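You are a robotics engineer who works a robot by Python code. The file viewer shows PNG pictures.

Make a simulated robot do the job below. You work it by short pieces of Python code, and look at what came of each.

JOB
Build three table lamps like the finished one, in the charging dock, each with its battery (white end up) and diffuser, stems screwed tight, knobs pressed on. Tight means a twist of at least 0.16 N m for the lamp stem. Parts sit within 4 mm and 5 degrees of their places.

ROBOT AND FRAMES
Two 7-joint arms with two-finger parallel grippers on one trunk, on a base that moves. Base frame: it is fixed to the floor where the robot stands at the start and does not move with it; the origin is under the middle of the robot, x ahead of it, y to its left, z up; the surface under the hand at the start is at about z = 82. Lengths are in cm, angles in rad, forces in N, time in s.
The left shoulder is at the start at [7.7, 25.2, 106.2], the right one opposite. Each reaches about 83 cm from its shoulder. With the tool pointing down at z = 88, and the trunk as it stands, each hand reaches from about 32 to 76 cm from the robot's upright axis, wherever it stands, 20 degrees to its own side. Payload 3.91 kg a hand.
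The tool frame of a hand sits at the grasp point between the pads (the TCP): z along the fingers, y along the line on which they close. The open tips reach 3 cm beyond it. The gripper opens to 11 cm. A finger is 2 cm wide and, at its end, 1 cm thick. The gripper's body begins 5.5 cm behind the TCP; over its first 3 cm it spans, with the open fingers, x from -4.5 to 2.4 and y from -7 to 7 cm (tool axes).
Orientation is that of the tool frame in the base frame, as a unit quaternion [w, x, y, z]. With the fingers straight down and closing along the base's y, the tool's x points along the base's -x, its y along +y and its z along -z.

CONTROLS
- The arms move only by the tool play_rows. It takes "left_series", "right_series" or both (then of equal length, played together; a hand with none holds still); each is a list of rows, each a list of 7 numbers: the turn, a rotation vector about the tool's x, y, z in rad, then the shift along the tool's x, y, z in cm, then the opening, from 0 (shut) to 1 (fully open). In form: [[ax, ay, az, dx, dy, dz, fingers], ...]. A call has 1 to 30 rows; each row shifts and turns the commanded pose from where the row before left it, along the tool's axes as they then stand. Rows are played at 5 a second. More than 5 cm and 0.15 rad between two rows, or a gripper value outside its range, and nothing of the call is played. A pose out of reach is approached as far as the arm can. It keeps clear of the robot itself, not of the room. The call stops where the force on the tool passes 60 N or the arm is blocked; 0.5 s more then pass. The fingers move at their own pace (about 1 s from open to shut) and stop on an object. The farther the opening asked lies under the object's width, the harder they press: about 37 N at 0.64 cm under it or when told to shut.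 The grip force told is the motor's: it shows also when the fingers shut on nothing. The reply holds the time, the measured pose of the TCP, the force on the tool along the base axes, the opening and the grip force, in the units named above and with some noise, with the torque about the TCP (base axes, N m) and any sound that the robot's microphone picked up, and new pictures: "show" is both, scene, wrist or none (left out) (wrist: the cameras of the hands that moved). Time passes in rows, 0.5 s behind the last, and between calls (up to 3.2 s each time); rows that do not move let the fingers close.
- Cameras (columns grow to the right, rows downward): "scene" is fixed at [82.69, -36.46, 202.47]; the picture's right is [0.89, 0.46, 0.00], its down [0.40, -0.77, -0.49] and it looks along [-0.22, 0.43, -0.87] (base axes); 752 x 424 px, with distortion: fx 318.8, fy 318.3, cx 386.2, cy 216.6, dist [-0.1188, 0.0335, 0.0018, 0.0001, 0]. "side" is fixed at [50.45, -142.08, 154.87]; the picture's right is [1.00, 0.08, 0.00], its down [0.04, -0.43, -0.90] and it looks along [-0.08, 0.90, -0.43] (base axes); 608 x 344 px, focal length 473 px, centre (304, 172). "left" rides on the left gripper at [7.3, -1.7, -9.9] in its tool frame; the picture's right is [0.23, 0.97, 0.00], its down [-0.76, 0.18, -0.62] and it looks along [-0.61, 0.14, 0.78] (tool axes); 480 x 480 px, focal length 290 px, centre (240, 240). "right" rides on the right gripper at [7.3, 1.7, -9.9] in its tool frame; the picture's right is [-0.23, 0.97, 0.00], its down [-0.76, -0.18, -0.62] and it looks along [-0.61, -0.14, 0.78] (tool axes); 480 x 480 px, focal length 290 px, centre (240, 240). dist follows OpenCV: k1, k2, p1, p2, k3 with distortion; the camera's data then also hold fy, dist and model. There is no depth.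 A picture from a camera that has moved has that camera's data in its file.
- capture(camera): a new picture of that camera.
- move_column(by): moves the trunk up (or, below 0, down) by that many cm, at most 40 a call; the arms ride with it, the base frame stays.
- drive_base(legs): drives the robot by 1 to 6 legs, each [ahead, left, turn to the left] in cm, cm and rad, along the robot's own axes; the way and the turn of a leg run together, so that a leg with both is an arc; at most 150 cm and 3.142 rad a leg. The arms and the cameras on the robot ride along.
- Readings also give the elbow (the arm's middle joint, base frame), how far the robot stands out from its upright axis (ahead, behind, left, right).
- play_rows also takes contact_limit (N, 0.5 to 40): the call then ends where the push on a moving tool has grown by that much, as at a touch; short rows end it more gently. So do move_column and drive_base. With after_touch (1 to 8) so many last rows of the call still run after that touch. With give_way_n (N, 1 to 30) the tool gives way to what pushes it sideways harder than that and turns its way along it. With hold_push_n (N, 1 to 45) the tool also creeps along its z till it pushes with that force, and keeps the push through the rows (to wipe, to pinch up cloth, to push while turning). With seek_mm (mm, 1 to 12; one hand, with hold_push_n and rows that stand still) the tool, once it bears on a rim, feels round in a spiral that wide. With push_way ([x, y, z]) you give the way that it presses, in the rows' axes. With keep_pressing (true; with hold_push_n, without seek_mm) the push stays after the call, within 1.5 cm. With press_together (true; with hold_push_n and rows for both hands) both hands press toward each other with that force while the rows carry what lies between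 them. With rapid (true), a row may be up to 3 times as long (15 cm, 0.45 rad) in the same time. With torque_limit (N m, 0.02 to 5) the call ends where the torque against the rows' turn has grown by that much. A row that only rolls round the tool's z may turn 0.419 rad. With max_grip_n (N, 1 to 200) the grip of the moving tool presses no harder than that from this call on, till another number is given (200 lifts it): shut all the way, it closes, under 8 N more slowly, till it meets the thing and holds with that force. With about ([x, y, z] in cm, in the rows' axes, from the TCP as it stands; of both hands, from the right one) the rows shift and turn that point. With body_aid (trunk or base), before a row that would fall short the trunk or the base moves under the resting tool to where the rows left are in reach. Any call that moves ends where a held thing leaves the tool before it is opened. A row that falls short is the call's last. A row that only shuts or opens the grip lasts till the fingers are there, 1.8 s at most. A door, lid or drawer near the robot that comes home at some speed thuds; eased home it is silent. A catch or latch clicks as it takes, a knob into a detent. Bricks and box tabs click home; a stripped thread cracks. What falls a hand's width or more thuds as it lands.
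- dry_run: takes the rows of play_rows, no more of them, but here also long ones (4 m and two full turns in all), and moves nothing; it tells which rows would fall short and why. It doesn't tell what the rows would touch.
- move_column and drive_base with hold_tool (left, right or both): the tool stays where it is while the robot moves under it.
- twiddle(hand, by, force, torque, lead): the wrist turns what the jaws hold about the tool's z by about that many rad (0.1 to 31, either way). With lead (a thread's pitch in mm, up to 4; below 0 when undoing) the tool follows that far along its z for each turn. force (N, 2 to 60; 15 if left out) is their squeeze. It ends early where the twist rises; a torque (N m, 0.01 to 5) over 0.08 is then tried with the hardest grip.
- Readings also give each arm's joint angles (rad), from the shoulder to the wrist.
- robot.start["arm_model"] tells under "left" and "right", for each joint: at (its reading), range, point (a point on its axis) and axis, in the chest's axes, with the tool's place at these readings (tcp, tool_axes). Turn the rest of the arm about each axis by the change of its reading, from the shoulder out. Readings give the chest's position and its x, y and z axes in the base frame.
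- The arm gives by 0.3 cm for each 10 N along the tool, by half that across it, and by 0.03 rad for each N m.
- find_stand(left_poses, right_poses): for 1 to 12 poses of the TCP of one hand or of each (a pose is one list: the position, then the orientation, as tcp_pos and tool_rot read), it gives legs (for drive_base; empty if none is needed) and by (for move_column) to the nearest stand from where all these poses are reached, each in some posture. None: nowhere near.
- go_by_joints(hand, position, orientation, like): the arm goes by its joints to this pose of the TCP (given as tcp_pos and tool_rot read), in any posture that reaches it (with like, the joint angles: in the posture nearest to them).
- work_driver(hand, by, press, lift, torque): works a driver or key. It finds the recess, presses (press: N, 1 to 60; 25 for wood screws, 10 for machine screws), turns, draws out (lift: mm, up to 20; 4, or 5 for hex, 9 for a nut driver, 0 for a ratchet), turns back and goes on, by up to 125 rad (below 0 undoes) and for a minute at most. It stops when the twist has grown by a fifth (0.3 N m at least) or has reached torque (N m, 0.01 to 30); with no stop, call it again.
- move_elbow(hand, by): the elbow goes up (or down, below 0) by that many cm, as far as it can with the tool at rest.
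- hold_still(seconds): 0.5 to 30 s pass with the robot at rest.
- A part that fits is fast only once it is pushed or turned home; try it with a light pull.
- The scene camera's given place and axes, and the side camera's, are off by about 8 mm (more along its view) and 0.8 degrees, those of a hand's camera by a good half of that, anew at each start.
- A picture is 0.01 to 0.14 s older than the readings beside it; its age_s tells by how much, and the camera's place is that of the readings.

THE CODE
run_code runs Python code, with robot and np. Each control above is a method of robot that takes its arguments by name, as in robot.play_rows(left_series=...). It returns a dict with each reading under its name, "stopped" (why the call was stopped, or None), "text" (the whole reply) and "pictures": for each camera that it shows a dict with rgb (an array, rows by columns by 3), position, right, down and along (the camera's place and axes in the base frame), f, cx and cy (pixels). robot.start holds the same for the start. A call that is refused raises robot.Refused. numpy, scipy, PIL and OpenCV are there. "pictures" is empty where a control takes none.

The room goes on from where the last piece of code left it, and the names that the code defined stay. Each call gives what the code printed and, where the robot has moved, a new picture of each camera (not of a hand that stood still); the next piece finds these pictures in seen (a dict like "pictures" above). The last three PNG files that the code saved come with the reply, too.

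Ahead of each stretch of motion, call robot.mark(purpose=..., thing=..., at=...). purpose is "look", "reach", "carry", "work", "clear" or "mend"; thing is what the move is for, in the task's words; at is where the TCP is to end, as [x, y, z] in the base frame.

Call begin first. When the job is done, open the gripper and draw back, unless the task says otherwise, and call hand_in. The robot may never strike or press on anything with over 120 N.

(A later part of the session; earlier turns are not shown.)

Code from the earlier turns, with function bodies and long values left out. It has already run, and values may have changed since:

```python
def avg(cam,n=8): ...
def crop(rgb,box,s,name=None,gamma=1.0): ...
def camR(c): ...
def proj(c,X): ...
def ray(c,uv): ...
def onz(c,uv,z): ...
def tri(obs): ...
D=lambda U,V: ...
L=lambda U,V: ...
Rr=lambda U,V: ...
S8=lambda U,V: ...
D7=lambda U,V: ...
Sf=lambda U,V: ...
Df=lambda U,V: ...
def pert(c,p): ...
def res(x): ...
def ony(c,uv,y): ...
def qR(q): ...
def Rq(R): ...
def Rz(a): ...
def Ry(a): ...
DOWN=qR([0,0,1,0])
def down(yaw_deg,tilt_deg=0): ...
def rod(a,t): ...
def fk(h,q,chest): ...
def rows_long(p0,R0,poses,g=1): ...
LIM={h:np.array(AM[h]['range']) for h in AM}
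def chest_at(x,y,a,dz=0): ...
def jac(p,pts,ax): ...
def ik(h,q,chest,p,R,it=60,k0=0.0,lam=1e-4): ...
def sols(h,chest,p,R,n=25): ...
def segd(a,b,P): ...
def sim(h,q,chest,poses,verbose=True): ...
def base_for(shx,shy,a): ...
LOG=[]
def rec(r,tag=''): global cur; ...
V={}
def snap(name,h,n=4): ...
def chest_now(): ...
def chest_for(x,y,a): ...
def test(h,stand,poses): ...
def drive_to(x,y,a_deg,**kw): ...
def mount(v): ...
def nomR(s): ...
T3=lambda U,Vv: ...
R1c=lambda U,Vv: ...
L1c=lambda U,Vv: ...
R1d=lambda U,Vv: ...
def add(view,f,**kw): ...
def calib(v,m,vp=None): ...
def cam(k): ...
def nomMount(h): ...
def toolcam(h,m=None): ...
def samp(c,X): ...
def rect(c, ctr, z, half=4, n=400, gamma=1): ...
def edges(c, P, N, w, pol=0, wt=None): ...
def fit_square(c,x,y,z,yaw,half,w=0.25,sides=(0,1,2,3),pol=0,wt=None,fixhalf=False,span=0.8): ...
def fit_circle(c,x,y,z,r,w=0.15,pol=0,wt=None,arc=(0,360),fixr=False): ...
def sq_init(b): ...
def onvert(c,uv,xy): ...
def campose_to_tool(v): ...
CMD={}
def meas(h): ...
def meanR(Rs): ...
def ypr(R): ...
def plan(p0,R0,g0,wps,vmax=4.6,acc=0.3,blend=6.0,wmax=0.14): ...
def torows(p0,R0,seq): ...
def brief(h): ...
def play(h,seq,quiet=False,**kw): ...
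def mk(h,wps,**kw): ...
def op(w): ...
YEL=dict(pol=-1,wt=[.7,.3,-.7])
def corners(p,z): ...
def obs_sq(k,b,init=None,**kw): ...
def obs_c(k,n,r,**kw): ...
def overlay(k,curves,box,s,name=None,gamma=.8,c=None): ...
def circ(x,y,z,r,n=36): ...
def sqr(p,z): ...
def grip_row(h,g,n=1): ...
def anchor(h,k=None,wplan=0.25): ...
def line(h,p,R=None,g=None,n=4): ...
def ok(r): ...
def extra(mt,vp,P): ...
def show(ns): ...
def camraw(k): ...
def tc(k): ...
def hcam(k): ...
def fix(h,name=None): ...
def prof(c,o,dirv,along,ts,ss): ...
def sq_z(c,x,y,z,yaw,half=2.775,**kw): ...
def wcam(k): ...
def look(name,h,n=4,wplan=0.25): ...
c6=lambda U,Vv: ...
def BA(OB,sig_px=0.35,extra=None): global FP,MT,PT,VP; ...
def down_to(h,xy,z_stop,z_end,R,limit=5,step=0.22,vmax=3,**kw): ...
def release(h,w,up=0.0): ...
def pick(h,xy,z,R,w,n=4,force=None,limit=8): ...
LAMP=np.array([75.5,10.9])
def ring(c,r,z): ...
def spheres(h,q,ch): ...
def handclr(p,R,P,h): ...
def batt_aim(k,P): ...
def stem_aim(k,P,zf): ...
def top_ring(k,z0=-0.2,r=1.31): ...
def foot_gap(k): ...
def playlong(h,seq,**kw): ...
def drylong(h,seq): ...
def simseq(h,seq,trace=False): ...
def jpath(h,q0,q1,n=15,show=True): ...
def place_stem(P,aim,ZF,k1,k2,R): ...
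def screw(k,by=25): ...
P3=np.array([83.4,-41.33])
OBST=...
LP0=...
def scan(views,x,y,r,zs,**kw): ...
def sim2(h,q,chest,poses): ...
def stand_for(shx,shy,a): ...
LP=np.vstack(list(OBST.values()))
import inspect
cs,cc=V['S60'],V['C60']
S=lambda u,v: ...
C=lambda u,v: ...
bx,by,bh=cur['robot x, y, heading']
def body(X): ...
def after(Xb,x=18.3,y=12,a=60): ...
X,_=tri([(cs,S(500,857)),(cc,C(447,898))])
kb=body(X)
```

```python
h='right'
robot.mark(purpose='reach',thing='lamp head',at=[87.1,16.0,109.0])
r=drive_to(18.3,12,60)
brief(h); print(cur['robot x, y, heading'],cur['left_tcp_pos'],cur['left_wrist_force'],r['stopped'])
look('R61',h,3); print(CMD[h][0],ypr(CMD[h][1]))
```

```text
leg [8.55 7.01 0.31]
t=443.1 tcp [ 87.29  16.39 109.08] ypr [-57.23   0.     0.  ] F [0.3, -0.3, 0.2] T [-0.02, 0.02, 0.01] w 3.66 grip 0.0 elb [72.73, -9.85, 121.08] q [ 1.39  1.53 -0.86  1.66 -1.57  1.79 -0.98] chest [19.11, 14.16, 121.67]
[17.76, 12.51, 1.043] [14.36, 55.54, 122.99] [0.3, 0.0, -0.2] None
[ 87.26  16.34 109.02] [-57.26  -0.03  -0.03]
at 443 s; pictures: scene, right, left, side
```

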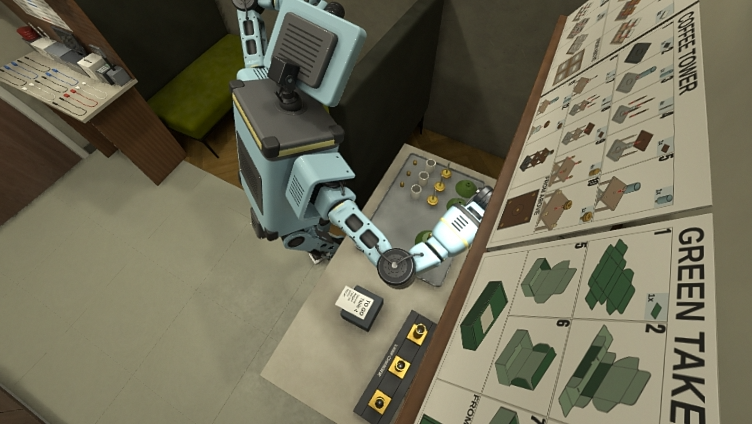

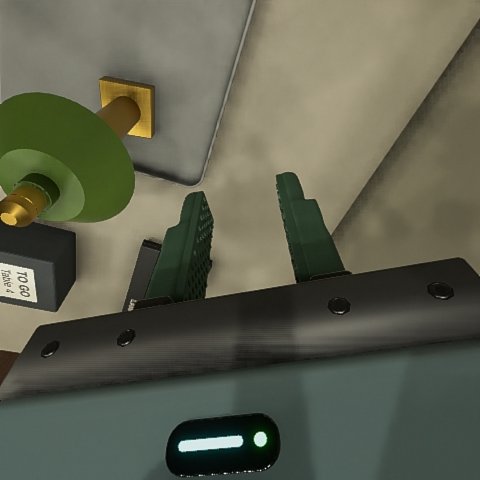

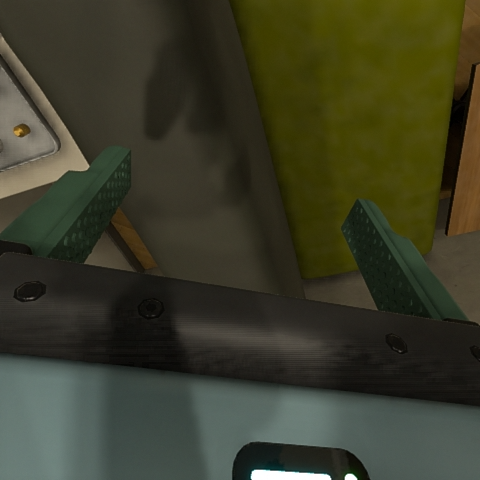

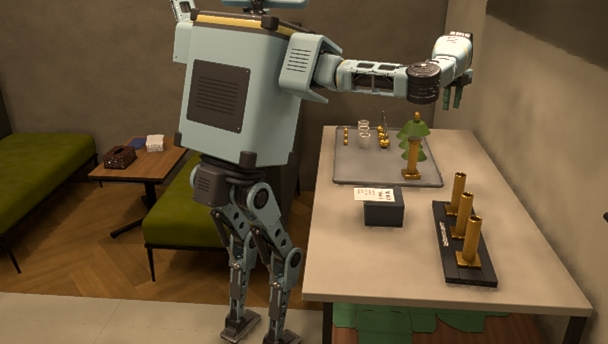

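```python
HEADS=[(68.05,37.13),(68.05,45.15),(68.03,53.2)]; DIFS=[(60.07,37.13),(60.05,45.14),(60.03,53.17)]
SHADES=[(79.1,29.15),(79.1,40.14),(79.08,51.23)]; KNOBS=[(52.5,39.15),(52.45,46.2),(52.4,53.0)]
for yaw in (0,-20,20):
    print(yaw)
    s=mk(h,[([82,28,108],None,None),([*HEADS[0],102],down(yaw),op(3.0)),([*HEADS[0],89.5],None,None)]); simseq(h,s)
s=mk(h,[([82,28,108],None,None),([*HEADS[0],102],down(0),op(3.0)),([*HEADS[0],89.5],None,None)]); simseq(h,s,True)
```

```text
0
  sim: rows 13 q [ 1.23  0.92 -1.08  1.79 -1.95  1.6  -1.33] elb [ 72.7   6.6 108.7] arm gap -1.5 hand gap {'lamp': 9.7, 'dock': 31.9, 'tray': 2.4} err 0.001 | every row is in reach
-20
  sim: rows 12 q [ 1.22  0.92 -1.07  1.79 -1.95  1.6  -0.98] elb [ 72.7   6.6 108.6] arm gap -1.6 hand gap {'lamp': 9.7, 'dock': 32.1, 'tray': 2.4} err 0.001 | every row is in reach
20
  sim: rows 15 q [ 1.23  0.92 -1.09  1.79 -1.95  1.6  -1.68] elb [ 72.8   6.6 108.8] arm gap -1.5 hand gap {'lamp': 9.7, 'dock': 31.7, 'tray': 2.4} err 0.001 | every row is in reach
[ 86.78  17.41 108.93] [ 1.4   1.5  -0.85  1.66 -1.58  1.81 -0.99] [ 73.  -9. 121.]
[ 85.81  19.55 108.74] [ 1.41  1.45 -0.85  1.67 -1.6   1.83 -1.02] [ 73.  -8. 120.]
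[ 84.36  22.76 108.46] [ 1.43  1.36 -0.85  1.68 -1.63  1.86 -1.06] [ 74.  -5. 119.]
[ 82.42  26.13 107.94] [ 1.45  1.27 -0.86  1.69 -1.66  1.88 -1.11] [ 75.  -2. 118.]
[ 79.92  29.01 107.05] [ 1.46  1.2  -0.88  1.72 -1.68  1.88 -1.15] [ 75.  -0. 117.]
[ 76.97  31.29 105.84] [ 1.45  1.14 -0.9   1.77 -1.7   1.87 -1.18] [ 75.   2. 116.]
[ 73.88  33.31 104.51] [ 1.44  1.08 -0.92  1.82 -1.71  1.86 -1.22] [ 75.   4. 115.]
[ 70.89  35.27 102.92] [ 1.43  1.01 -0.95  1.85 -1.74  1.85 -1.26] [ 74.   6. 114.]
[68.7  36.71 99.89] [ 1.39  0.96 -0.99  1.86 -1.79  1.8  -1.3 ] [ 74.   7. 113.]
[68.05 37.13 95.8 ] [ 1.32  0.94 -1.03  1.85 -1.86  1.72 -1.3 ] [ 73.   7. 111.]
[68.05 37.13 92.65] [ 1.27  0.93 -1.06  1.83 -1.9   1.66 -1.31] [ 73.   7. 110.]
[68.05 37.13 90.55] [ 1.24  0.93 -1.07  1.8  -1.93  1.62 -1.32] [ 73.   7. 109.]
[68.05 37.13 89.5 ] [ 1.23  0.92 -1.08  1.79 -1.95  1.6  -1.33] [ 73.   7. 109.]
  sim: rows 13 q [ 1.23  0.92 -1.08  1.79 -1.95  1.6  -1.33] elb [ 72.7   6.6 108.7] arm gap -1.5 hand gap {'lamp': 9.7, 'dock': 31.9, 'tray': 2.4} err 0.001 | every row is in reach
at 443 s; pictures: scene, side
```

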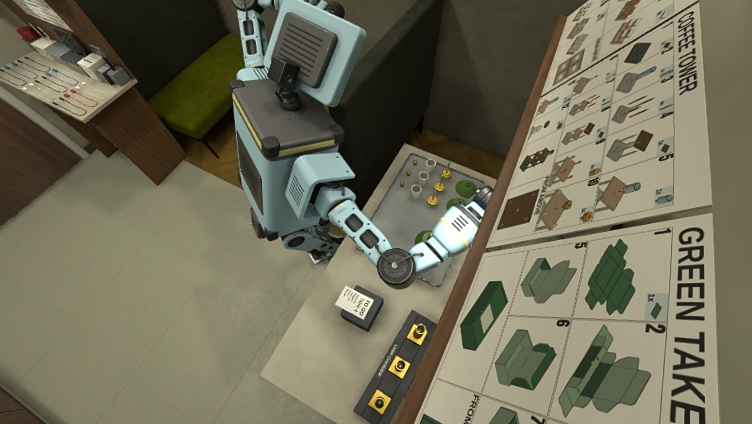

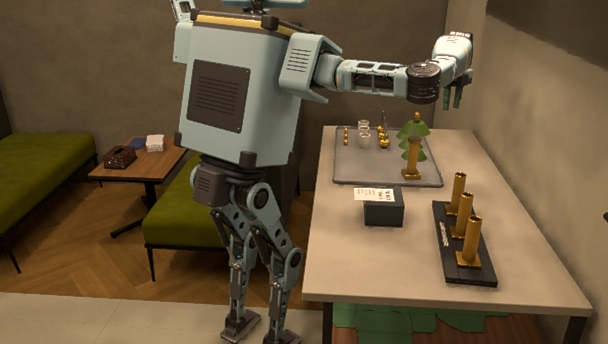

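```python
def elbow_up(q,dz,h='right'):
    ch=chest_now(); p,R,pts,ax=fk(h,q,ch); z0=pts[3][2]; q=np.array(q,float)
    for i in range(400):
        p1,R1,pts,ax=fk(h,q,ch); 
        if (pts[3][2]-z0)*np.sign(dz)>=abs(dz): break
        J=jac(p1,pts,ax); n=np.linalg.svd(J)[2][-1]
        d=fk(h,q+1e-3*n,ch)[2][3][2]-pts[3][2]
        if abs(d)<1e-4: break
        q2,_=ik(h,q+0.02*n*np.sign(d)*np.sign(dz),ch,p,R); q=q2
    return q
def simq(q,seq,h='right'):
    ch=chest_now(); cl=99; em=0; dm=0; sm=9; top=0
    for p,R,g in seq:
        q2,e=ik(h,q,ch,p,R,it=30); dm=max(dm,np.abs(q2-q).max()); q=q2; em=max(em,e); Sx,_,_=spheres(h,q,ch)
        cl=min(cl,(np.linalg.norm(Sx[:,None,:3]-LP[None],axis=2)-Sx[:,3:]).min())
        p1,R1,pts,ax=fk(h,q,ch); sm=min(sm,np.linalg.svd(jac(p1,pts,ax))[1][-1])
        m=Sx[:,0]+Sx[:,3]>86; top=max(top,(Sx[m,2]+Sx[m,3]).max() if m.any() else 0)
    return q,'q %s elb %s gap %.1f err %.3f dq %.2f sv %.2f top %.0f'%(q.round(2),fk(h,q,ch)[2][3].round(0),cl,em,dm,sm,top)
q0=np.array(cur['right_joint angles'])
for dz in (8,12,16,20):
    q=elbow_up(q0,dz); print('dz',dz,q,fk(h,q,chest_now())[2][3])
    p,R=CMD[h]
    s=plan(p,R,0.3,[([82,28,108],None,None),([*HEADS[0],102],down(0),None),([*HEADS[0],89.5],None,None)]); q,t=simq(q,s); print('   ',t)
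    for tgt,z in ((DIFS[0],89),(SHADES[0],89.3),(KNOBS[0],86)):
        p,R,_=s[-1]
        s=plan(p,R,.3,[([p[0],p[1],103],None,None),([87,17,108],None,None),([86,-15,110],None,None),([*P3[:2],109],down(-94),None),([*P3[:2],103],None,None)]); q,t=simq(q,s); print('  D',t)
        p,R,_=s[-1]
        s=plan(p,R,.3,[([*P3[:2],110],None,None),([86,-15,110],None,None),([87,17,109],None,None),([*tgt,102],down(0),None),([*tgt,z],None,None)]); q,t=simq(q,s); print('  T',t)
```

```text
dz 8 [ 3.    1.52 -2.53  1.66 -1.51  1.72 -0.98] [ 72.39 -10.3  123.06]
    q [ 2.21  0.79 -2.44  1.79 -1.44  0.91 -1.24] elb [ 73.  13. 127.] gap 4.7 err 0.001 dq 0.10 sv 0.37 top 135
  D q [ 2.11  2.25 -1.37  0.84 -1.93  1.75 -1.91] elb [ 57. -27. 118.] gap 6.1 err 0.001 dq 0.66 sv 0.30 top 133
  T q [ 1.77  0.88 -1.84  1.96 -1.78  1.27 -0.97] elb [ 74.  11. 118.] gap 3.5 err 0.001 dq 0.19 sv 0.30 top 133
  D q [ 2.1   2.25 -1.37  0.84 -1.93  1.75 -1.91] elb [ 57. -27. 118.] gap 4.0 err 0.001 dq 0.18 sv 0.30 top 133
  T q [ 1.79  1.21 -1.84  1.68 -1.64  1.22 -1.61] elb [ 75.   0. 119.] gap 2.7 err 0.001 dq 0.19 sv 0.30 top 133
  D q [ 2.11  2.25 -1.37  0.84 -1.94  1.76 -1.91] elb [ 57. -27. 117.] gap 3.3 err 0.001 dq 0.18 sv 0.30 top 133
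  T q [ 1.71  0.68 -1.87  1.95 -1.86  1.25 -0.75] elb [ 72.  17. 115.] gap 3.4 err 0.001 dq 0.19 sv 0.30 top 133
dz 12 [ 3.    1.52 -2.53  1.66 -1.51  1.72 -0.98] [ 72.39 -10.3  123.06]
    q [ 2.21  0.79 -2.44  1.79 -1.44  0.91 -1.24] elb [ 73.  13. 127.] gap 4.7 err 0.001 dq 0.10 sv 0.37 top 135
  D q [ 2.11  2.25 -1.37  0.84 -1.93  1.75 -1.91] elb [ 57. -27. 118.] gap 6.1 err 0.001 dq 0.66 sv 0.30 top 133
  T q [ 1.77  0.88 -1.84  1.96 -1.78  1.27 -0.97] elb [ 74.  11. 118.] gap 3.5 err 0.001 dq 0.19 sv 0.30 top 133
  D q [ 2.1   2.25 -1.37  0.84 -1.93  1.75 -1.91] elb [ 57. -27. 118.] gap 4.0 err 0.001 dq 0.18 sv 0.30 top 133
  T q [ 1.79  1.21 -1.84  1.68 -1.64  1.22 -1.61] elb [ 75.   0. 119.] gap 2.7 err 0.001 dq 0.19 sv 0.30 top 133
  D q [ 2.11  2.25 -1.37  0.84 -1.94  1.76 -1.91] elb [ 57. -27. 117.] gap 3.3 err 0.001 dq 0.18 sv 0.30 top 133
  T q [ 1.71  0.68 -1.87  1.95 -1.86  1.25 -0.75] elb [ 72.  17. 115.] gap 3.4 err 0.001 dq 0.19 sv 0.30 top 133
dz 16 [ 3.    1.52 -2.53  1.66 -1.51  1.72 -0.98] [ 72.39 -10.3  123.06]
    q [ 2.21  0.79 -2.44  1.79 -1.44  0.91 -1.24] elb [ 73.  13. 127.] gap 4.7 err 0.001 dq 0.10 sv 0.37 top 135
  D q [ 2.11  2.25 -1.37  0.84 -1.93  1.75 -1.91] elb [ 57. -27. 118.] gap 6.1 err 0.001 dq 0.66 sv 0.30 top 133
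  T q [ 1.77  0.88 -1.84  1.96 -1.78  1.27 -0.97] elb [ 74.  11. 118.] gap 3.5 err 0.001 dq 0.19 sv 0.30 top 133
  D q [ 2.1   2.25 -1.37  0.84 -1.93  1.75 -1.91] elb [ 57. -27. 118.] gap 4.0 err 0.001 dq 0.18 sv 0.30 top 133
  T q [ 1.79  1.21 -1.84  1.68 -1.64  1.22 -1.61] elb [ 75.   0. 119.] gap 2.7 err 0.001 dq 0.19 sv 0.30 top 133
  D q [ 2.11  2.25 -1.37  0.84 -1.94  1.76 -1.91] elb [ 57. -27. 117.] gap 3.3 err 0.001 dq 0.18 sv 0.30 top 133
  T q [ 1.71  0.68 -1.87  1.95 -1.86  1.25 -0.75] elb [ 72.  17. 115.] gap 3.4 err 0.001 dq 0.19 sv 0.30 top 133
dz 20 [ 3.    1.52 -2.53  1.66 -1.51  1.72 -0.98] [ 72.39 -10.3  123.06]
    q [ 2.21  0.79 -2.44  1.79 -1.44  0.91 -1.24] elb [ 73.  13. 127.] gap 4.7 err 0.001 dq 0.10 sv 0.37 top 135
  D q [ 2.11  2.25 -1.37  0.84 -1.93  1.75 -1.91] elb [ 57. -27. 118.] gap 6.1 err 0.001 dq 0.66 sv 0.30 top 133
  T q [ 1.77  0.88 -1.84  1.96 -1.78  1.27 -0.97] elb [ 74.  11. 118.] gap 3.5 err 0.001 dq 0.19 sv 0.30 top 133
  D q [ 2.1   2.25 -1.37  0.84 -1.93  1.75 -1.91] elb [ 57. -27. 118.] gap 4.0 err 0.001 dq 0.18 sv 0.30 top 133
  T q [ 1.79  1.21 -1.84  1.68 -1.64  1.22 -1.61] elb [ 75.   0. 119.] gap 2.7 err 0.001 dq 0.19 sv 0.30 top 133
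  D q [ 2.11  2.25 -1.37  0.84 -1.94  1.76 -1.91] elb [ 57. -27. 117.] gap 3.3 err 0.001 dq 0.18 sv 0.30 top 133
  T q [ 1.71  0.68 -1.87  1.95 -1.86  1.25 -0.75] elb [ 72.  17. 115.] gap 3.4 err 0.001 dq 0.19 sv 0.30 top 133
at 443 s; pictures: none, as the robot has not moved
```

```python
ch=chest_now()
def posture(p,R,q1,seed):
    q,e=ik(h,seed,ch,p,R)
    for i in range(300):
        if abs(q[0]-q1)<.01: break
        p1,R1,pts,ax=fk(h,q,ch); n=np.linalg.svd(jac(p1,pts,ax))[2][-1]
        q,e=ik(h,q+n*np.sign(n[0])*np.sign(q1-q[0])*min(.03,abs(q1-q[0])),ch,p,R)
    return q,e
ph=np.array([*HEADS[0],99.0])
for q1 in (2.0,2.3,2.6):
    q,e=posture(ph,down(0),q1,np.array([2.21,0.79,-2.44,1.79,-1.44,0.91,-1.24])); print(q1,q,e,fk(h,q,ch)[2][3])
    print(jpath(h,q0,q,8))
```

```text
2.0 [ 2.01  1.   -1.83  1.86 -1.55  1.41 -1.24] 5.095293659209688e-05 [ 74.95   7.46 122.89]
[ 87.22  16.31 108.87] [-57.  -0.  -0.] elb [ 73. -10. 121.] 14.4 9.6
[ 85.1   20.47 106.43] [-49.  -1.   1.] elb [ 73.  -8. 120.] 11.8 8.1
[ 82.53  24.47 104.47] [-41.  -2.   2.] elb [ 74.  -5. 120.] 9.9 8.0
[ 79.64  28.13 102.92] [-33.  -3.   2.] elb [ 75.  -3. 119.] 9.0 9.5
[ 76.58  31.3  101.68] [-24.  -3.   2.] elb [ 75.  -0. 120.] 8.7 10.9
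[ 73.5   33.88 100.67] [-16.  -3.   2.] elb [ 75.   3. 120.] 8.3 12.4
[70.6  35.83 99.79] [-8. -2.  1.] elb [ 75.   5. 121.] 8.2 12.8
[68.05 37.13 99.  ] [-0. -0. -0.] elb [ 75.   7. 123.] 8.9 11.9
(np.float64(8.174634223898428), np.float64(8.01784444547297))
2.3 [ 2.31  0.92 -2.23  1.86 -1.4   1.2  -1.26] 0.0006907372252854316 [ 73.94   8.75 128.58]
[ 87.22  16.31 108.87] [-57.  -0.  -0.] elb [ 73. -10. 121.] 14.4 9.6
[ 84.56  21.52 105.97] [-48.  -2.   2.] elb [ 74.  -7. 120.] 11.4 8.0
[ 81.3   26.37 103.85] [-39.  -4.   4.] elb [ 74.  -4. 120.] 9.7 8.6
[ 77.76  30.5  102.32] [-30.  -5.   4.] elb [ 75.  -1. 120.] 9.2 10.5
[ 74.3   33.69 101.18] [-21.  -6.   4.] elb [ 75.   2. 121.] 9.7 12.1
[ 71.3   35.84 100.28] [-13.  -5.   3.] elb [ 75.   4. 123.] 10.2 13.4
[69.13 36.95 99.54] [-6. -3.  2.] elb [ 75.   7. 126.] 11.9 12.5
[68.06 37.12 99.  ] [-0.  0.  0.] elb [ 74.   9. 129.] 14.2 11.9
(np.float64(9.180363006141919), np.float64(7.992299693011212))
2.6 [ 2.53  0.75 -2.58  1.86 -1.21  0.97 -1.33] 0.0007528547713974376 [ 71.39  11.24 134.46]
[ 87.22  16.31 108.87] [-57.  -0.  -0.] elb [ 73. -10. 121.] 14.4 9.6
[ 83.6   23.09 105.32] [-46.  -4.   4.] elb [ 74.  -7. 120.] 10.8 7.9
[ 79.1   29.09 102.97] [-35.  -7.   5.] elb [ 75.  -3. 120.] 9.3 9.8
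[ 74.43  33.72 101.43] [-24.  -9.   6.] elb [ 75.   1. 121.] 9.5 12.1
[ 70.36  36.72 100.3 ] [-15. -10.   5.] elb [ 75.   5. 123.] 10.0 13.4
[67.63 38.12 99.4 ] [-8. -8.  3.] elb [ 75.   8. 126.] 12.4 12.1
[66.8  38.17 98.85] [-3. -5.  1.] elb [ 73.  10. 130.] 14.0 11.6
[68.07 37.13 99.01] [-0.  0.  0.] elb [ 71.  11. 134.] 14.2 11.9
(np.float64(9.261796927025241), np.float64(7.882390996647406))
at 443 s; pictures: none, as the robot has not moved
```

```python
ph=np.array([*HEADS[0],99.5])
q,e=posture(ph,down(0),2.3,np.array([2.31,0.92,-2.23,1.86,-1.4,1.2,-1.26]))
robot.mark(purpose='reach',thing='lamp head',at=[*HEADS[0],89.5])
r=rec(robot.go_by_joints(hand=h,position=list(map(float,ph)),orientation=[float(v) for v in Rq(down(0))],like=[float(v) for v in q]),'joints')
brief(h); print(cur['left_tcp_pos'],cur['left_wrist_force'])
c=look('R62',h,4); print(CMD[h][0],ypr(CMD[h][1]))
crop(c['rgb'],(100,40,400,340),4,'a.png',gamma=.8)
```

```text
t=446.2 tcp [67.99 37.13 99.58] ypr [0.11 0.11 0.  ] F [0.0, 0.8, -0.3] T [-0.05, 0.01, -0.02] w 3.66 grip 0.1 elb [74.24, 8.26, 127.74] q [ 2.29  0.94 -2.16  1.87 -1.42  1.25 -1.26] chest [19.25, 14.13, 121.49]
[14.49, 55.48, 123.19] [-0.4, 0.1, -0.1]
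[68.02 37.16 99.57] [0.15 0.09 0.08]
at 446 s; pictures: scene, right, side, a.png
```

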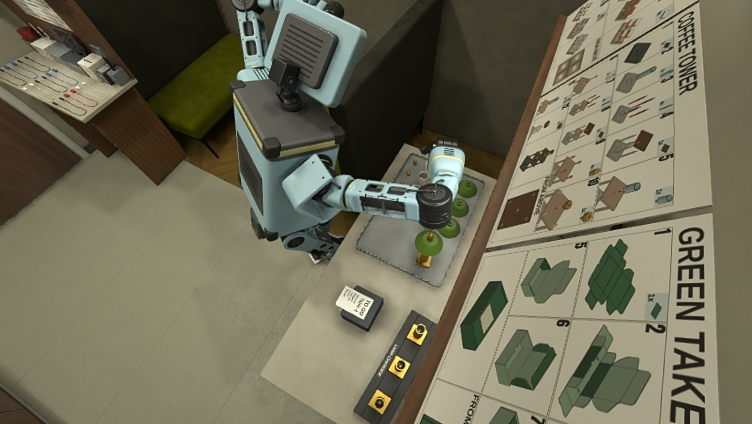

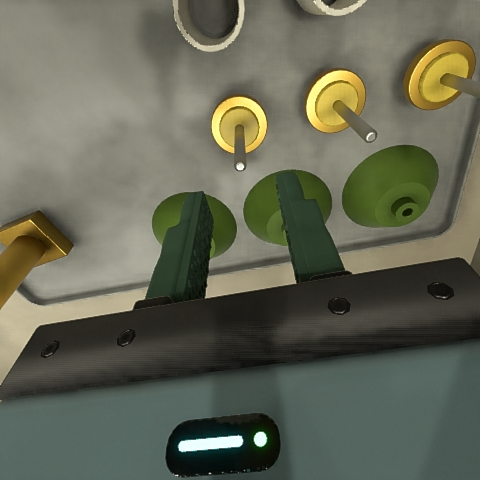

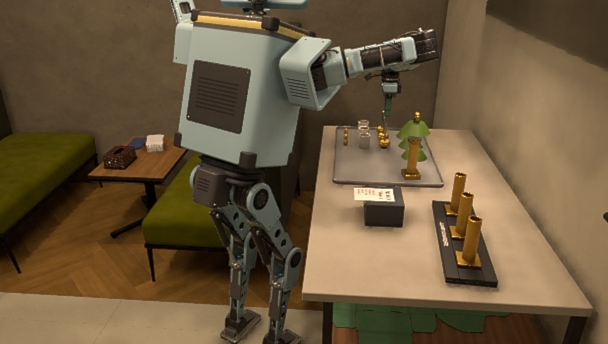

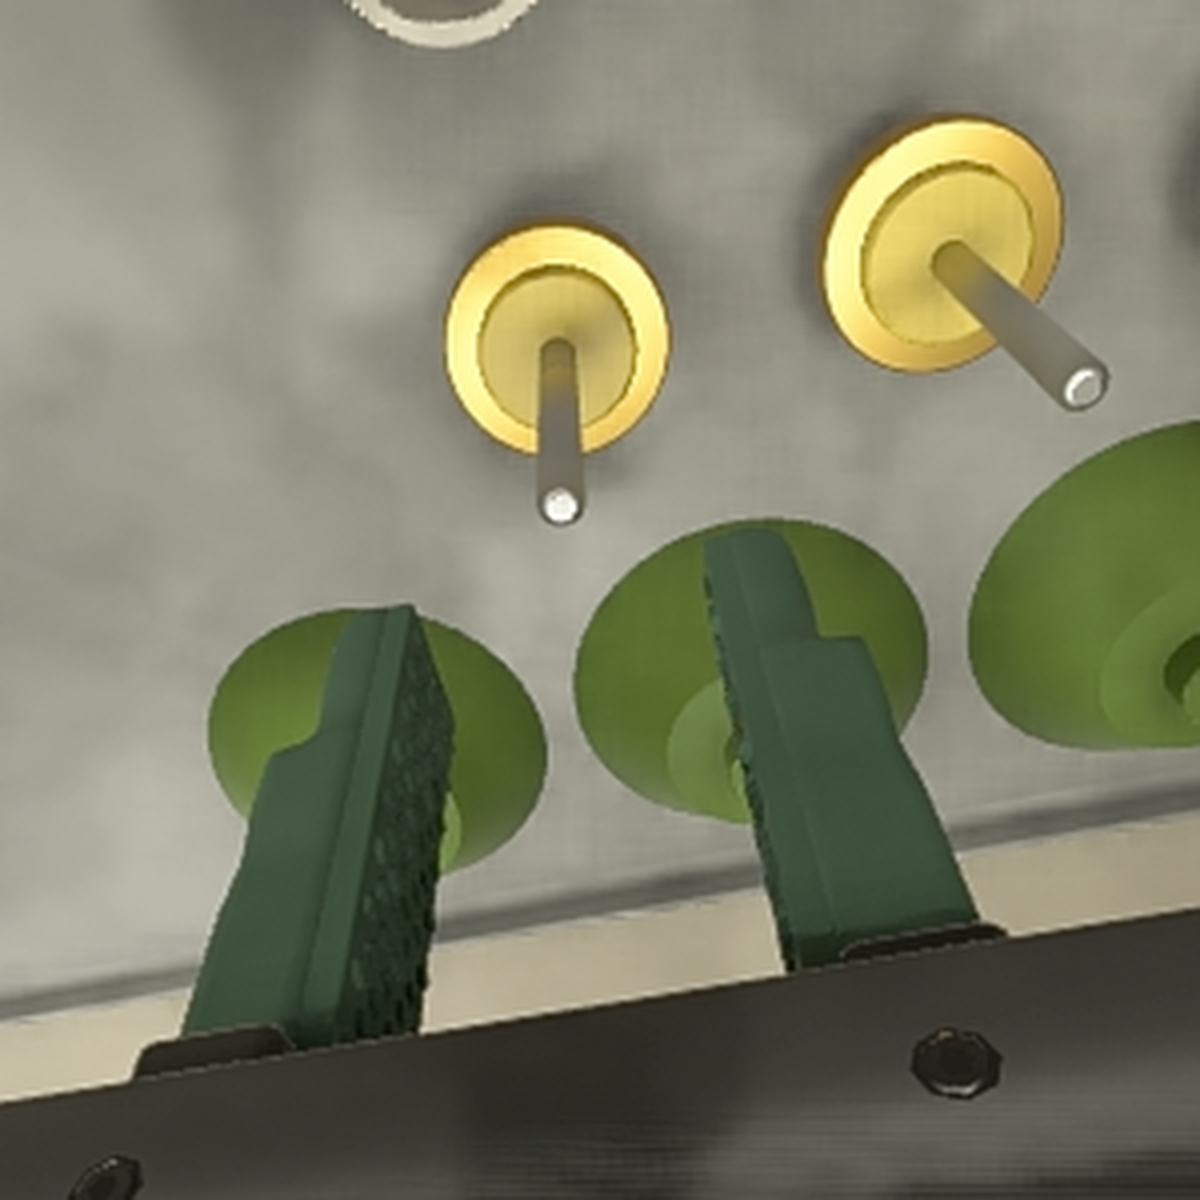

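```python
c=wcam('R62')
for xy in HEADS[:2]:
    a,e,Q=fit_circle(c,*xy,84.5,2.33,w=.25,pol=-1,wt=YEL); print('disc',a,e)
    b,e,Q=fit_circle(c,*xy,85.1,1.62,w=.15); print('led',b,e)
    t,e,Q=fit_circle(c,*xy,92.55,.24,w=.12,pol=-1); print('tip',t,e)
U=lambda u,v:np.array([100+u/4,40+v/4])
print(onz(c,U(561,507),92.55),onz(c,U(1083,387),92.55))
overlay('R62',[circ(*HEADS[0],84.5,2.35),circ(*HEADS[0],85.1,1.65),circ(*HEADS[0],92.55,.25,12),circ(*HEADS[1],84.5,2.35),circ(*HEADS[1],92.55,.25,12)],np.array([190,50,400,190]),6,'a.png',c=c);
```

```text
Traceback (most recent call last):
  File "code88", line 4, in <module>
    a,e,Q=fit_circle(c,*xy,84.5,2.33,w=.25,pol=-1,wt=YEL); print('disc',a,e)
          ~~~~~~~~~~^^^^^^^^^^^^^^^^^^^^^^^^^^^^^^^^^^^^^
  File "code16", line 68, in fit_circle
    P=np.array([p[0],p[1],z])+n*p[2]; o,g=edges(c,P,n,w if it==0 else w*.7,pol,wt); m=g>max(2,0.3*np.median(g)); Q=(P+o[:,None]*n)[m]
                                          ~~~~~^^^^^^^^^^^^^^^^^^^^^^^^^^^^^^^^^^^
  File "code16", line 47, in edges
    g=np.linalg.norm(G,axis=2) if pol==0 else pol*(G@(np.array(wt) if wt is not None else np.ones(3)/1.7))
                                                   ~^^~~~~~~~~~~~~~~~~~~~~~~~~~~~~~~~~~~~~~~~~~~~~~~~~~~~
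ValueError: matmul: Input operand 1 does not have enough dimensions (has 0, gufunc core with signature (n?,k),(k,m?)->(n?,m?) requires 1)
at 446 s; pictures: none, as the robot has not moved
```

```python
print(YEL); 
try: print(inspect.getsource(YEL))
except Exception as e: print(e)
WY=np.array([.6,.4,-1.])
for xy in HEADS[:2]:
    a,e,Q=fit_circle(c,*xy,84.5,2.33,w=.25,pol=-1,wt=WY); print('disc',a,e)
    b,e,Q=fit_circle(c,*xy,85.1,1.62,w=.15); print('led',b,e)
    t,e,Q=fit_circle(c,*xy,92.55,.24,w=.12,pol=-1); print('tip',t,e)
U=lambda u,v:np.array([100+u/4,40+v/4])
print(onz(c,U(561,507),92.55),onz(c,U(1083,387),92.55))
overlay('R62',[circ(*HEADS[0],84.5,2.35),circ(*HEADS[0],85.1,1.65),circ(*HEADS[0],92.55,.25,12),circ(*HEADS[1],84.5,2.35),circ(*HEADS[1],92.55,.25,12)],np.array([190,50,400,190]),6,'a.png',c=c);
```

```text
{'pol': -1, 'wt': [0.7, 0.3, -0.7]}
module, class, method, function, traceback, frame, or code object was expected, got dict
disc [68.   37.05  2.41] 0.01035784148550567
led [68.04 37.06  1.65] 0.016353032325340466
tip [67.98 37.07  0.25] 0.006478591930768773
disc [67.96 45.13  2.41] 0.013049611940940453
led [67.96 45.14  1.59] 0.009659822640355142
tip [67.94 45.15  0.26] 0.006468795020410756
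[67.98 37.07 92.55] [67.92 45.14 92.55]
at 446 s; pictures: a.png
```

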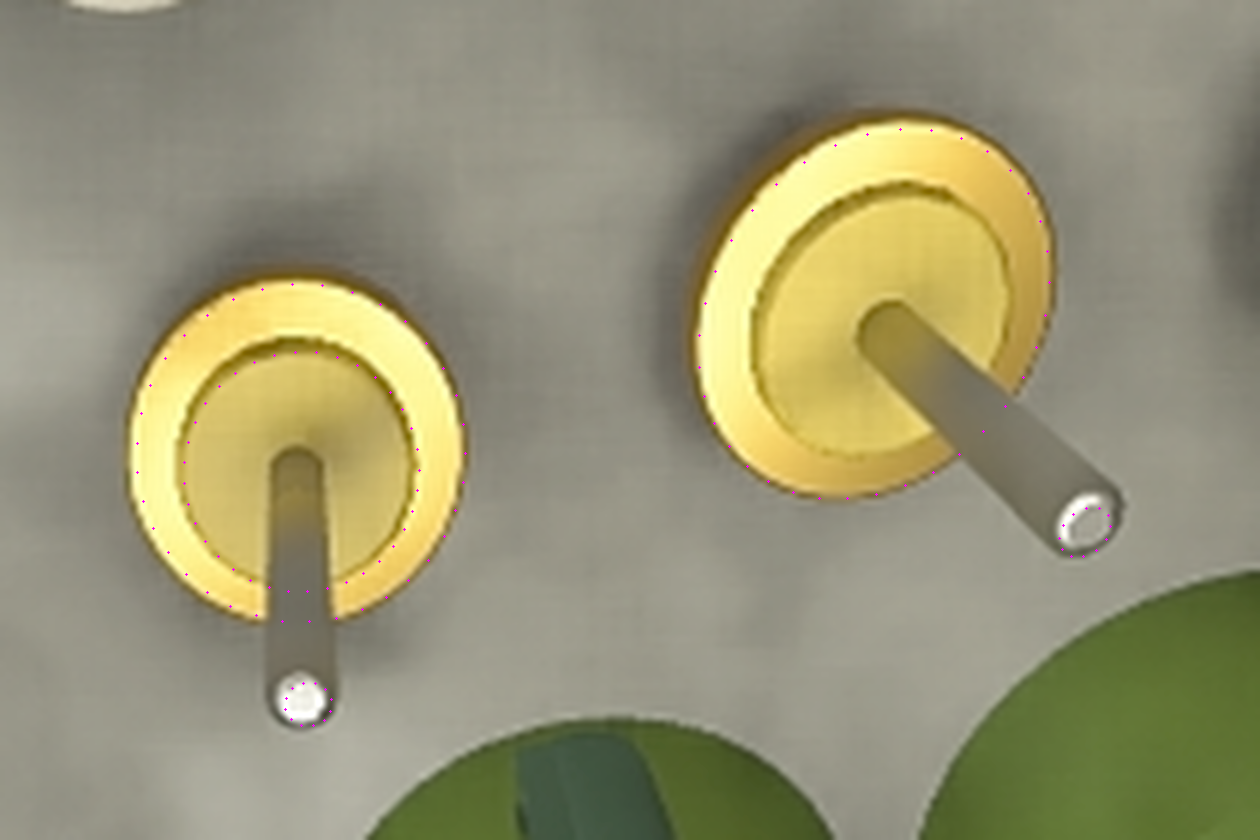

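```python
xy=(68.0,37.07)
s=mk(h,[([*xy,93.0],down(0),op(2.2))],vmax=3); simseq(h,s+[(np.array([*xy,89.]),down(0),.2)])
play(h,s,quiet=True); fix(h); print(CMD[h][0])
print(pick(h,xy,89.0,down(0),1.8,n=4,force=35))
c=look('R63',h,3)
```

```text
sim: rows 6 q [ 2.08  0.87 -2.23  1.79 -1.56  1.04 -1.22] elb [ 74.3  11.1 123.4] arm gap 4.2 hand gap {'lamp': 14.8, 'dock': 47.2, 'tray': 1.9} err 0.001 | every row is in reach
[68.03 37.09 92.97]
t=450.1 tcp [67.83 37.1  88.85] ypr [ 0.11 -0.11 -0.  ] F [0.1, 0.2, 0.1] T [0.01, 0.01, 0.02] w 1.8 grip 0.0 elb [74.5, 10.91, 122.93] q [ 2.05  0.88 -2.2   1.8  -1.58  1.06 -1.22] chest [19.25, 14.16, 121.48]
  >> right joints allow a turn about the tool's z of: [4.189, -1.745]
  rows 4 err [-0.17  0.03 -0.15] [-0.    0.11  0.11]
t=450.7 tcp [67.83 37.1  88.85] ypr [ 0.11 -0.11 -0.  ] F [-0.5, -1.0, -0.6] T [0.01, 0.0, -0.01] w 0.71 grip 36.6 elb [74.5, 10.91, 122.93] q [ 2.05  0.88 -2.2   1.8  -1.58  1.06 -1.22] chest [19.26, 14.16, 121.48]
  >> right joints allow a turn about the tool's z of: [4.189, -1.745]
  rows 1 err [-0.17  0.03 -0.15] [-0.    0.11  0.11]
True
at 451 s; pictures: scene, right, side
```

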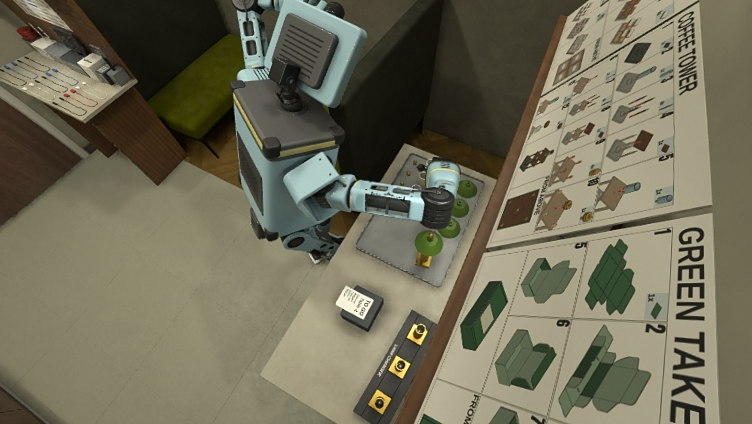

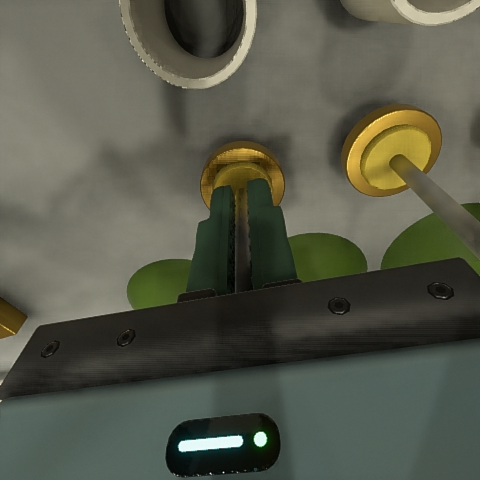

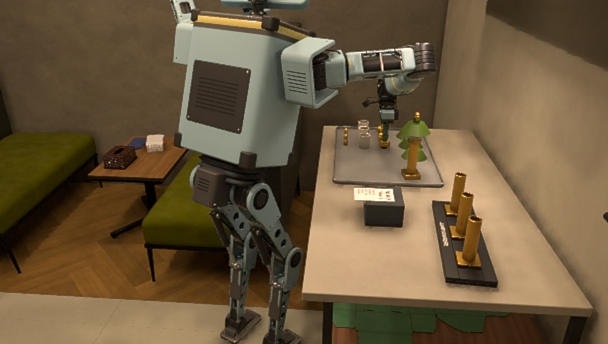

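```python
hc=hcam('R63'); zg=CMD[h][0][2]; print('zg',zg)
a,e,Q=fit_circle(hc,0.15,0,84.5-zg,2.41,w=.25,arc=(70,290),**YEL); print('disc in hand',a,e)
overlay('R63',[circ(a[0],a[1],84.5-zg,a[2])],np.array([180,120,310,230]),7,'a.png',c=hc)
p=CMD[h][0]
s=mk(h,[([p[0],p[1],102],None,None),([87,18,107],None,None),([86,-15,107.5],None,None),([*P3[:2],106.5],down(-94),None)],blend=[7,12,10])
g=simseq(h,s)
if g>1.5:
    robot.mark(purpose='carry',thing='lamp head',at=[P3[0],P3[1],101.6])
    playlong(h,s); c=look('R64',h,4); print(cur['left_tcp_pos'],cur['left_wrist_force'])
    crop(c['rgb'],(150,60,340,250),6,'b.png',gamma=.8)
```

```text
zg 88.89953621048247
disc in hand [ 0.14 -0.04  2.37] 0.006332994557146421
  sim: rows 24 q [ 2.06  2.23 -1.25  0.84 -1.97  1.83 -1.92] elb [ 57.2 -26.5 118.7] arm gap 5.5 hand gap {'lamp': 6.7, 'dock': 15.6, 'tray': 3.2} err 0.001 | every row is in reach
t=456.0 tcp [ 83.52 -41.58 106.55] ypr [-93.97  -0.01  -0.16] F [0.1, 0.0, 0.5] T [-0.01, 0.0, 0.01] w 0.71 grip 37.0 elb [56.25, -27.28, 123.17] q [ 1.8   2.26 -1.44  0.83 -1.58  1.65 -1.89] chest [19.07, 14.09, 121.89]
  >> right joints allow a turn about the tool's z of: [4.887, -1.047]
  rows 24 err [ 0.12 -0.25  0.05] [-0.16  0.01  0.03]
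[14.46, 55.37, 123.04] [0.7, 0.0, -0.1]
at 456 s; pictures: scene, right, side, a.png, b.png
```

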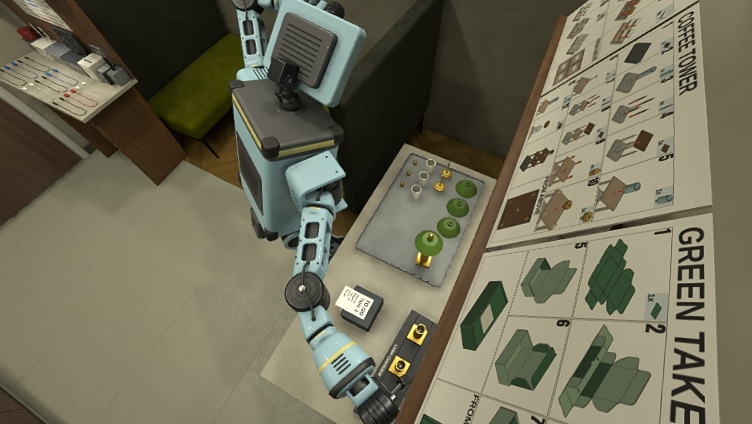

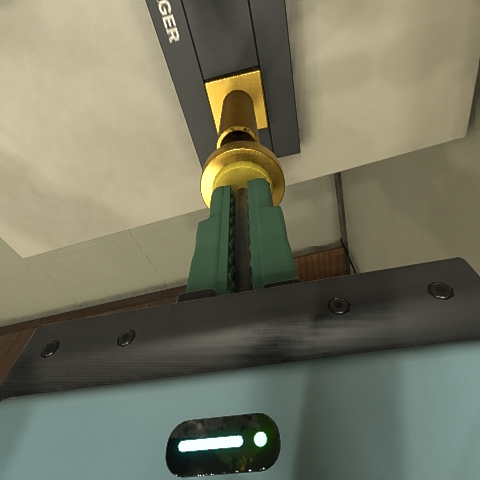

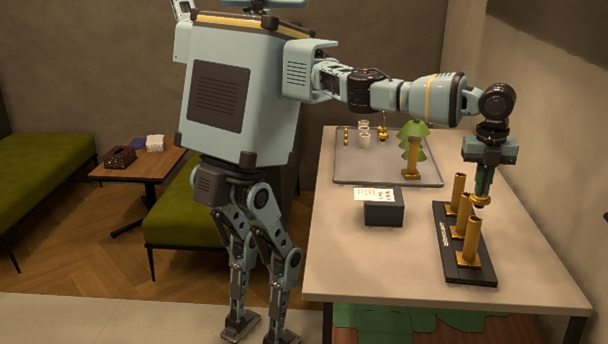

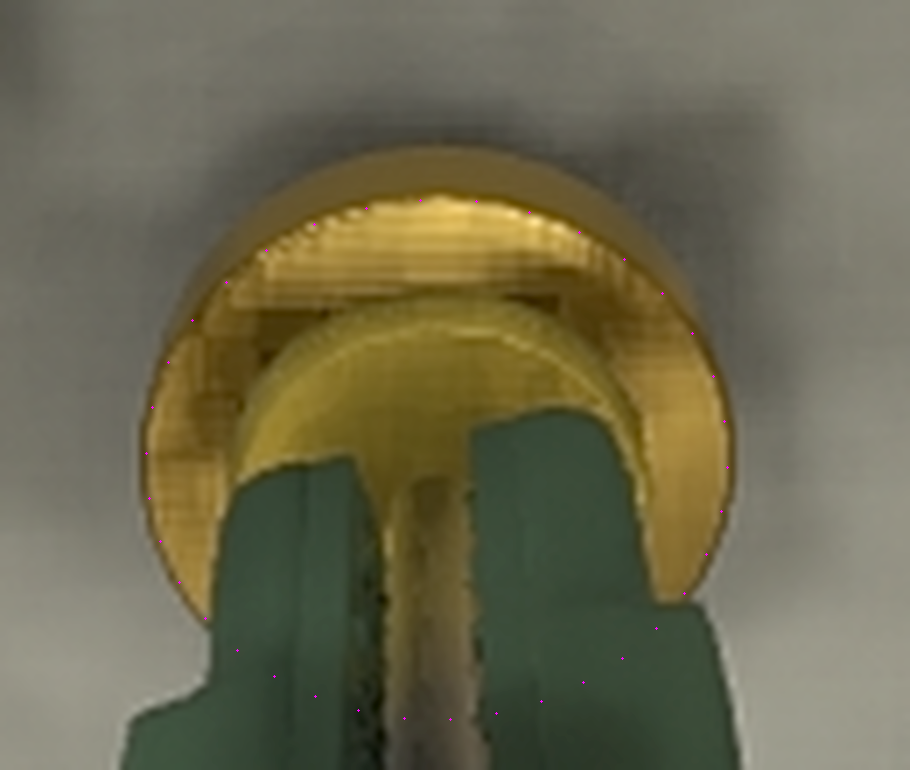

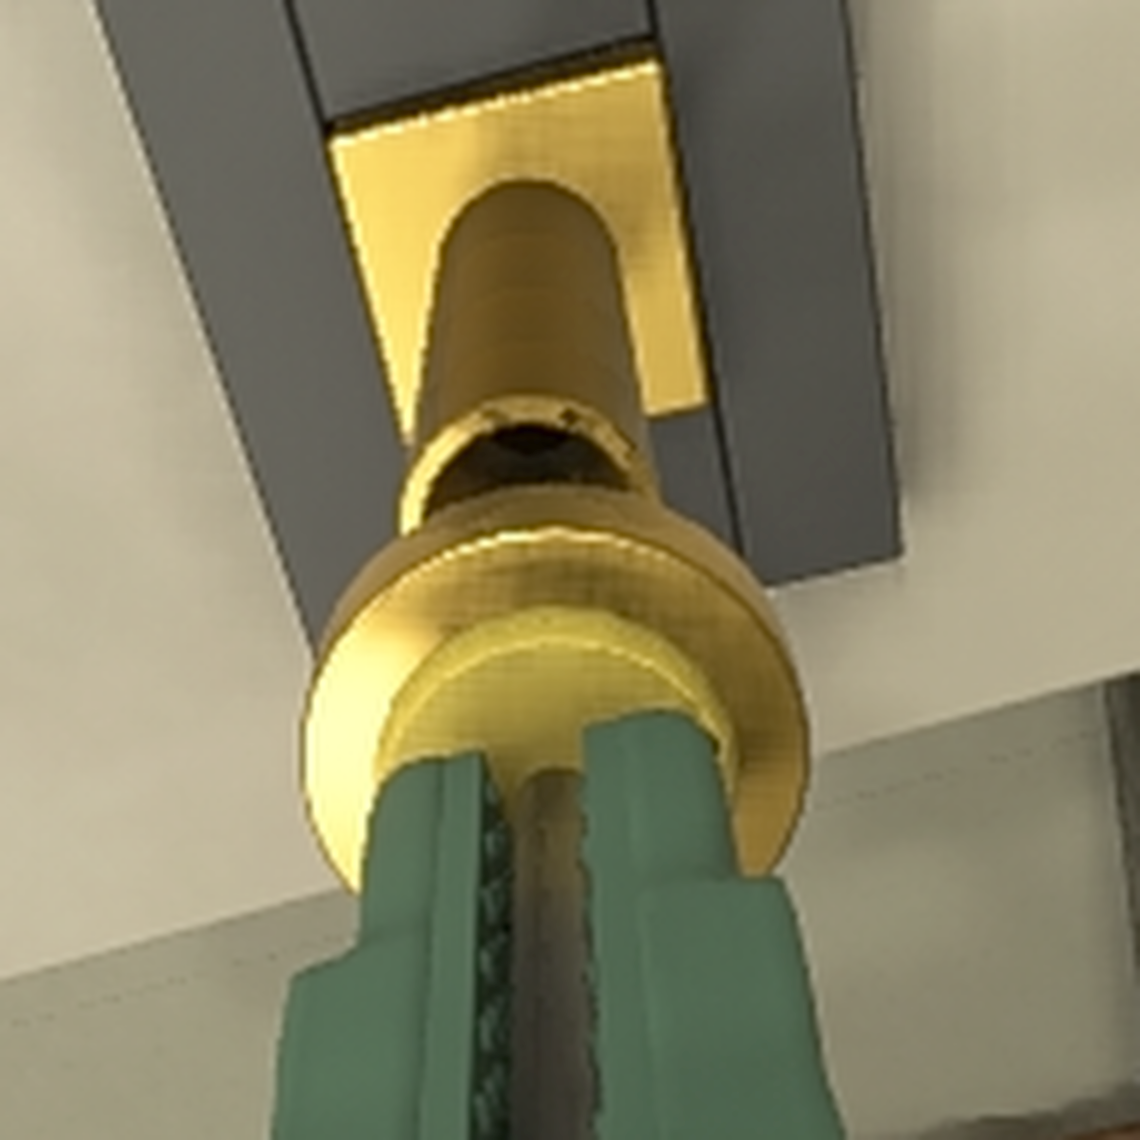

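```python
c=wcam('R64'); hc=hcam('R64'); p,R=CMD[h]; print(p,ypr(R))
a,e,Q=fit_circle(hc,0.14,-.04,84.5-zg,2.37,w=.15,arc=(70,290),**YEL); print('disc in hand',a,e)
b,e,Q=fit_circle(c,*P3[:2],96.35,1.32,w=.2,pol=1,arc=(25,150),fixr=True); print('stem in',b,e)
b2,e,Q=fit_circle(c,*P3[:2],96.35,1.6,w=.15,pol=-1,arc=(20,160),fixr=True); print('stem out',b2,e)
b3,e,Q=fit_circle(c,*P3[:2],84.8,1.6,w=.25,pol=1,arc=(30,150),fixr=True); print('stem foot',b3,e)
off=R@DOWN.T@np.array([a[0],a[1],0]); print('off',off,'disc world',p+off)
overlay('R64',[circ(*b[:2],96.35,1.32),circ(*b[:2],96.35,1.6),circ(*b3[:2],84.8,1.6)],np.array([200,80,280,160]),12,'a.png',c=c)
snap('S64','side',4); crop(V['S64']['rgb'],(450,180,510,240),14,'b.png',gamma=.7);
```

```text
[ 83.49 -41.48 106.53] [-93.95  -0.02  -0.13]
disc in hand [ 0.13 -0.05  2.37] 0.005729358878647339
stem in [ 83.26 -41.46   1.32] 0.009356446893160175
stem out [ 83.3  -41.47   1.6 ] 0.01356588346803389
stem foot [ 83.25 -41.48   1.6 ] 0.008967836239804905
off [-0.06 -0.13  0.  ] disc world [ 83.43 -41.61 106.53]
at 456 s; pictures: a.png, b.png
```

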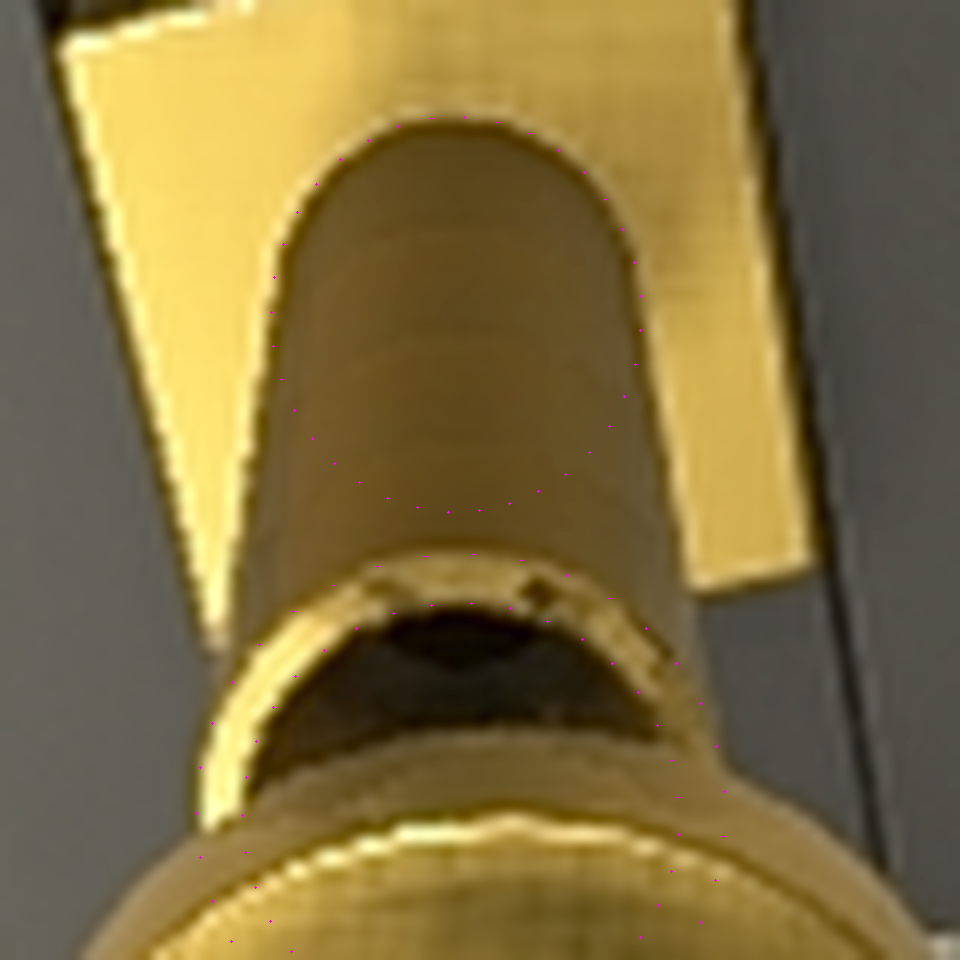

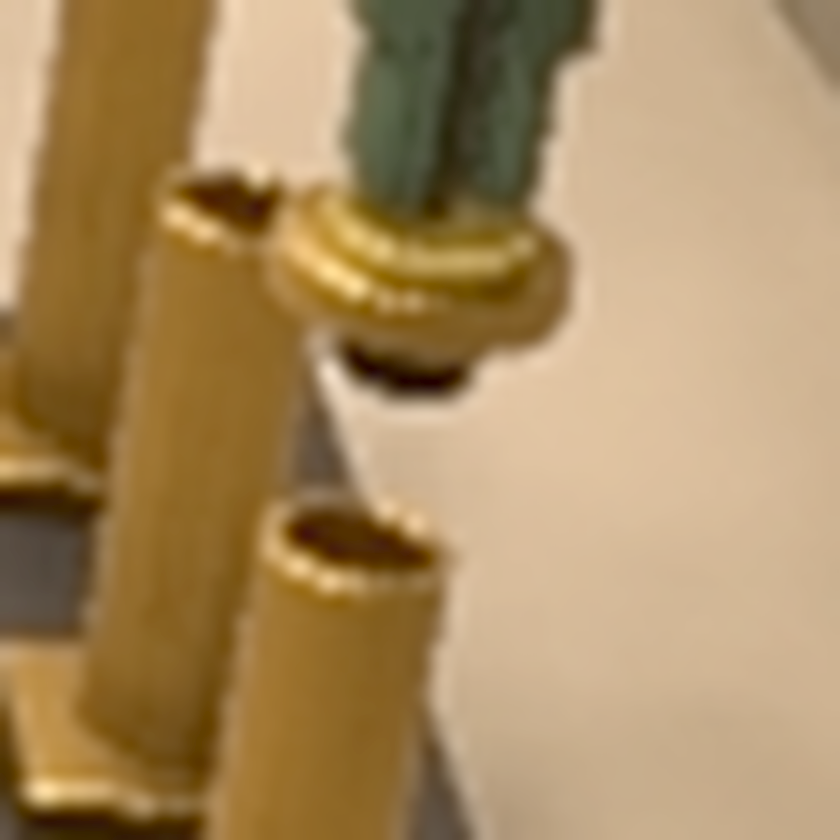

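```python
tgt=np.array([83.28,-41.465])-off[:2]
r=down_to(h,tgt,103.7,101.0,down(-94),limit=5)
print(r['stopped']); c=look('R65',h,3)
snap('S65','side',4); crop(V['S65']['rgb'],(450,180,510,240),14,'b.png',gamma=.7);
```

```text
at [ 83.45 -41.33 103.69] [-93.95  -0.02  -0.11] aim [ 83.34 -41.34]
t=460.0 tcp [ 83.4  -41.25 101.71] ypr [-93.97  -0.07   0.25] F [0.9, -0.4, -0.1] T [-0.06, -0.08, 0.02] w 0.71 grip 37.0 elb [55.61, -27.18, 120.91] q [ 1.9   2.27 -1.58  0.85 -1.58  1.57 -1.88] chest [19.07, 14.11, 121.88]
  >> right joints allow a turn about the tool's z of: [4.887, -1.047] | stopped in row 12 (right hand): the force on the tool changed by as much as was asked; the commanded pose now lies on the row's line, as far along as the tool got
  rows 12 err [0.06 0.09 0.53] [0.25 0.07 0.03]
stopped in row 12 (right hand): the force on the tool changed by as much as was asked; the commanded pose now lies on the row's line, as far along as the tool got
at 460 s; pictures: scene, right, side, b.png
```

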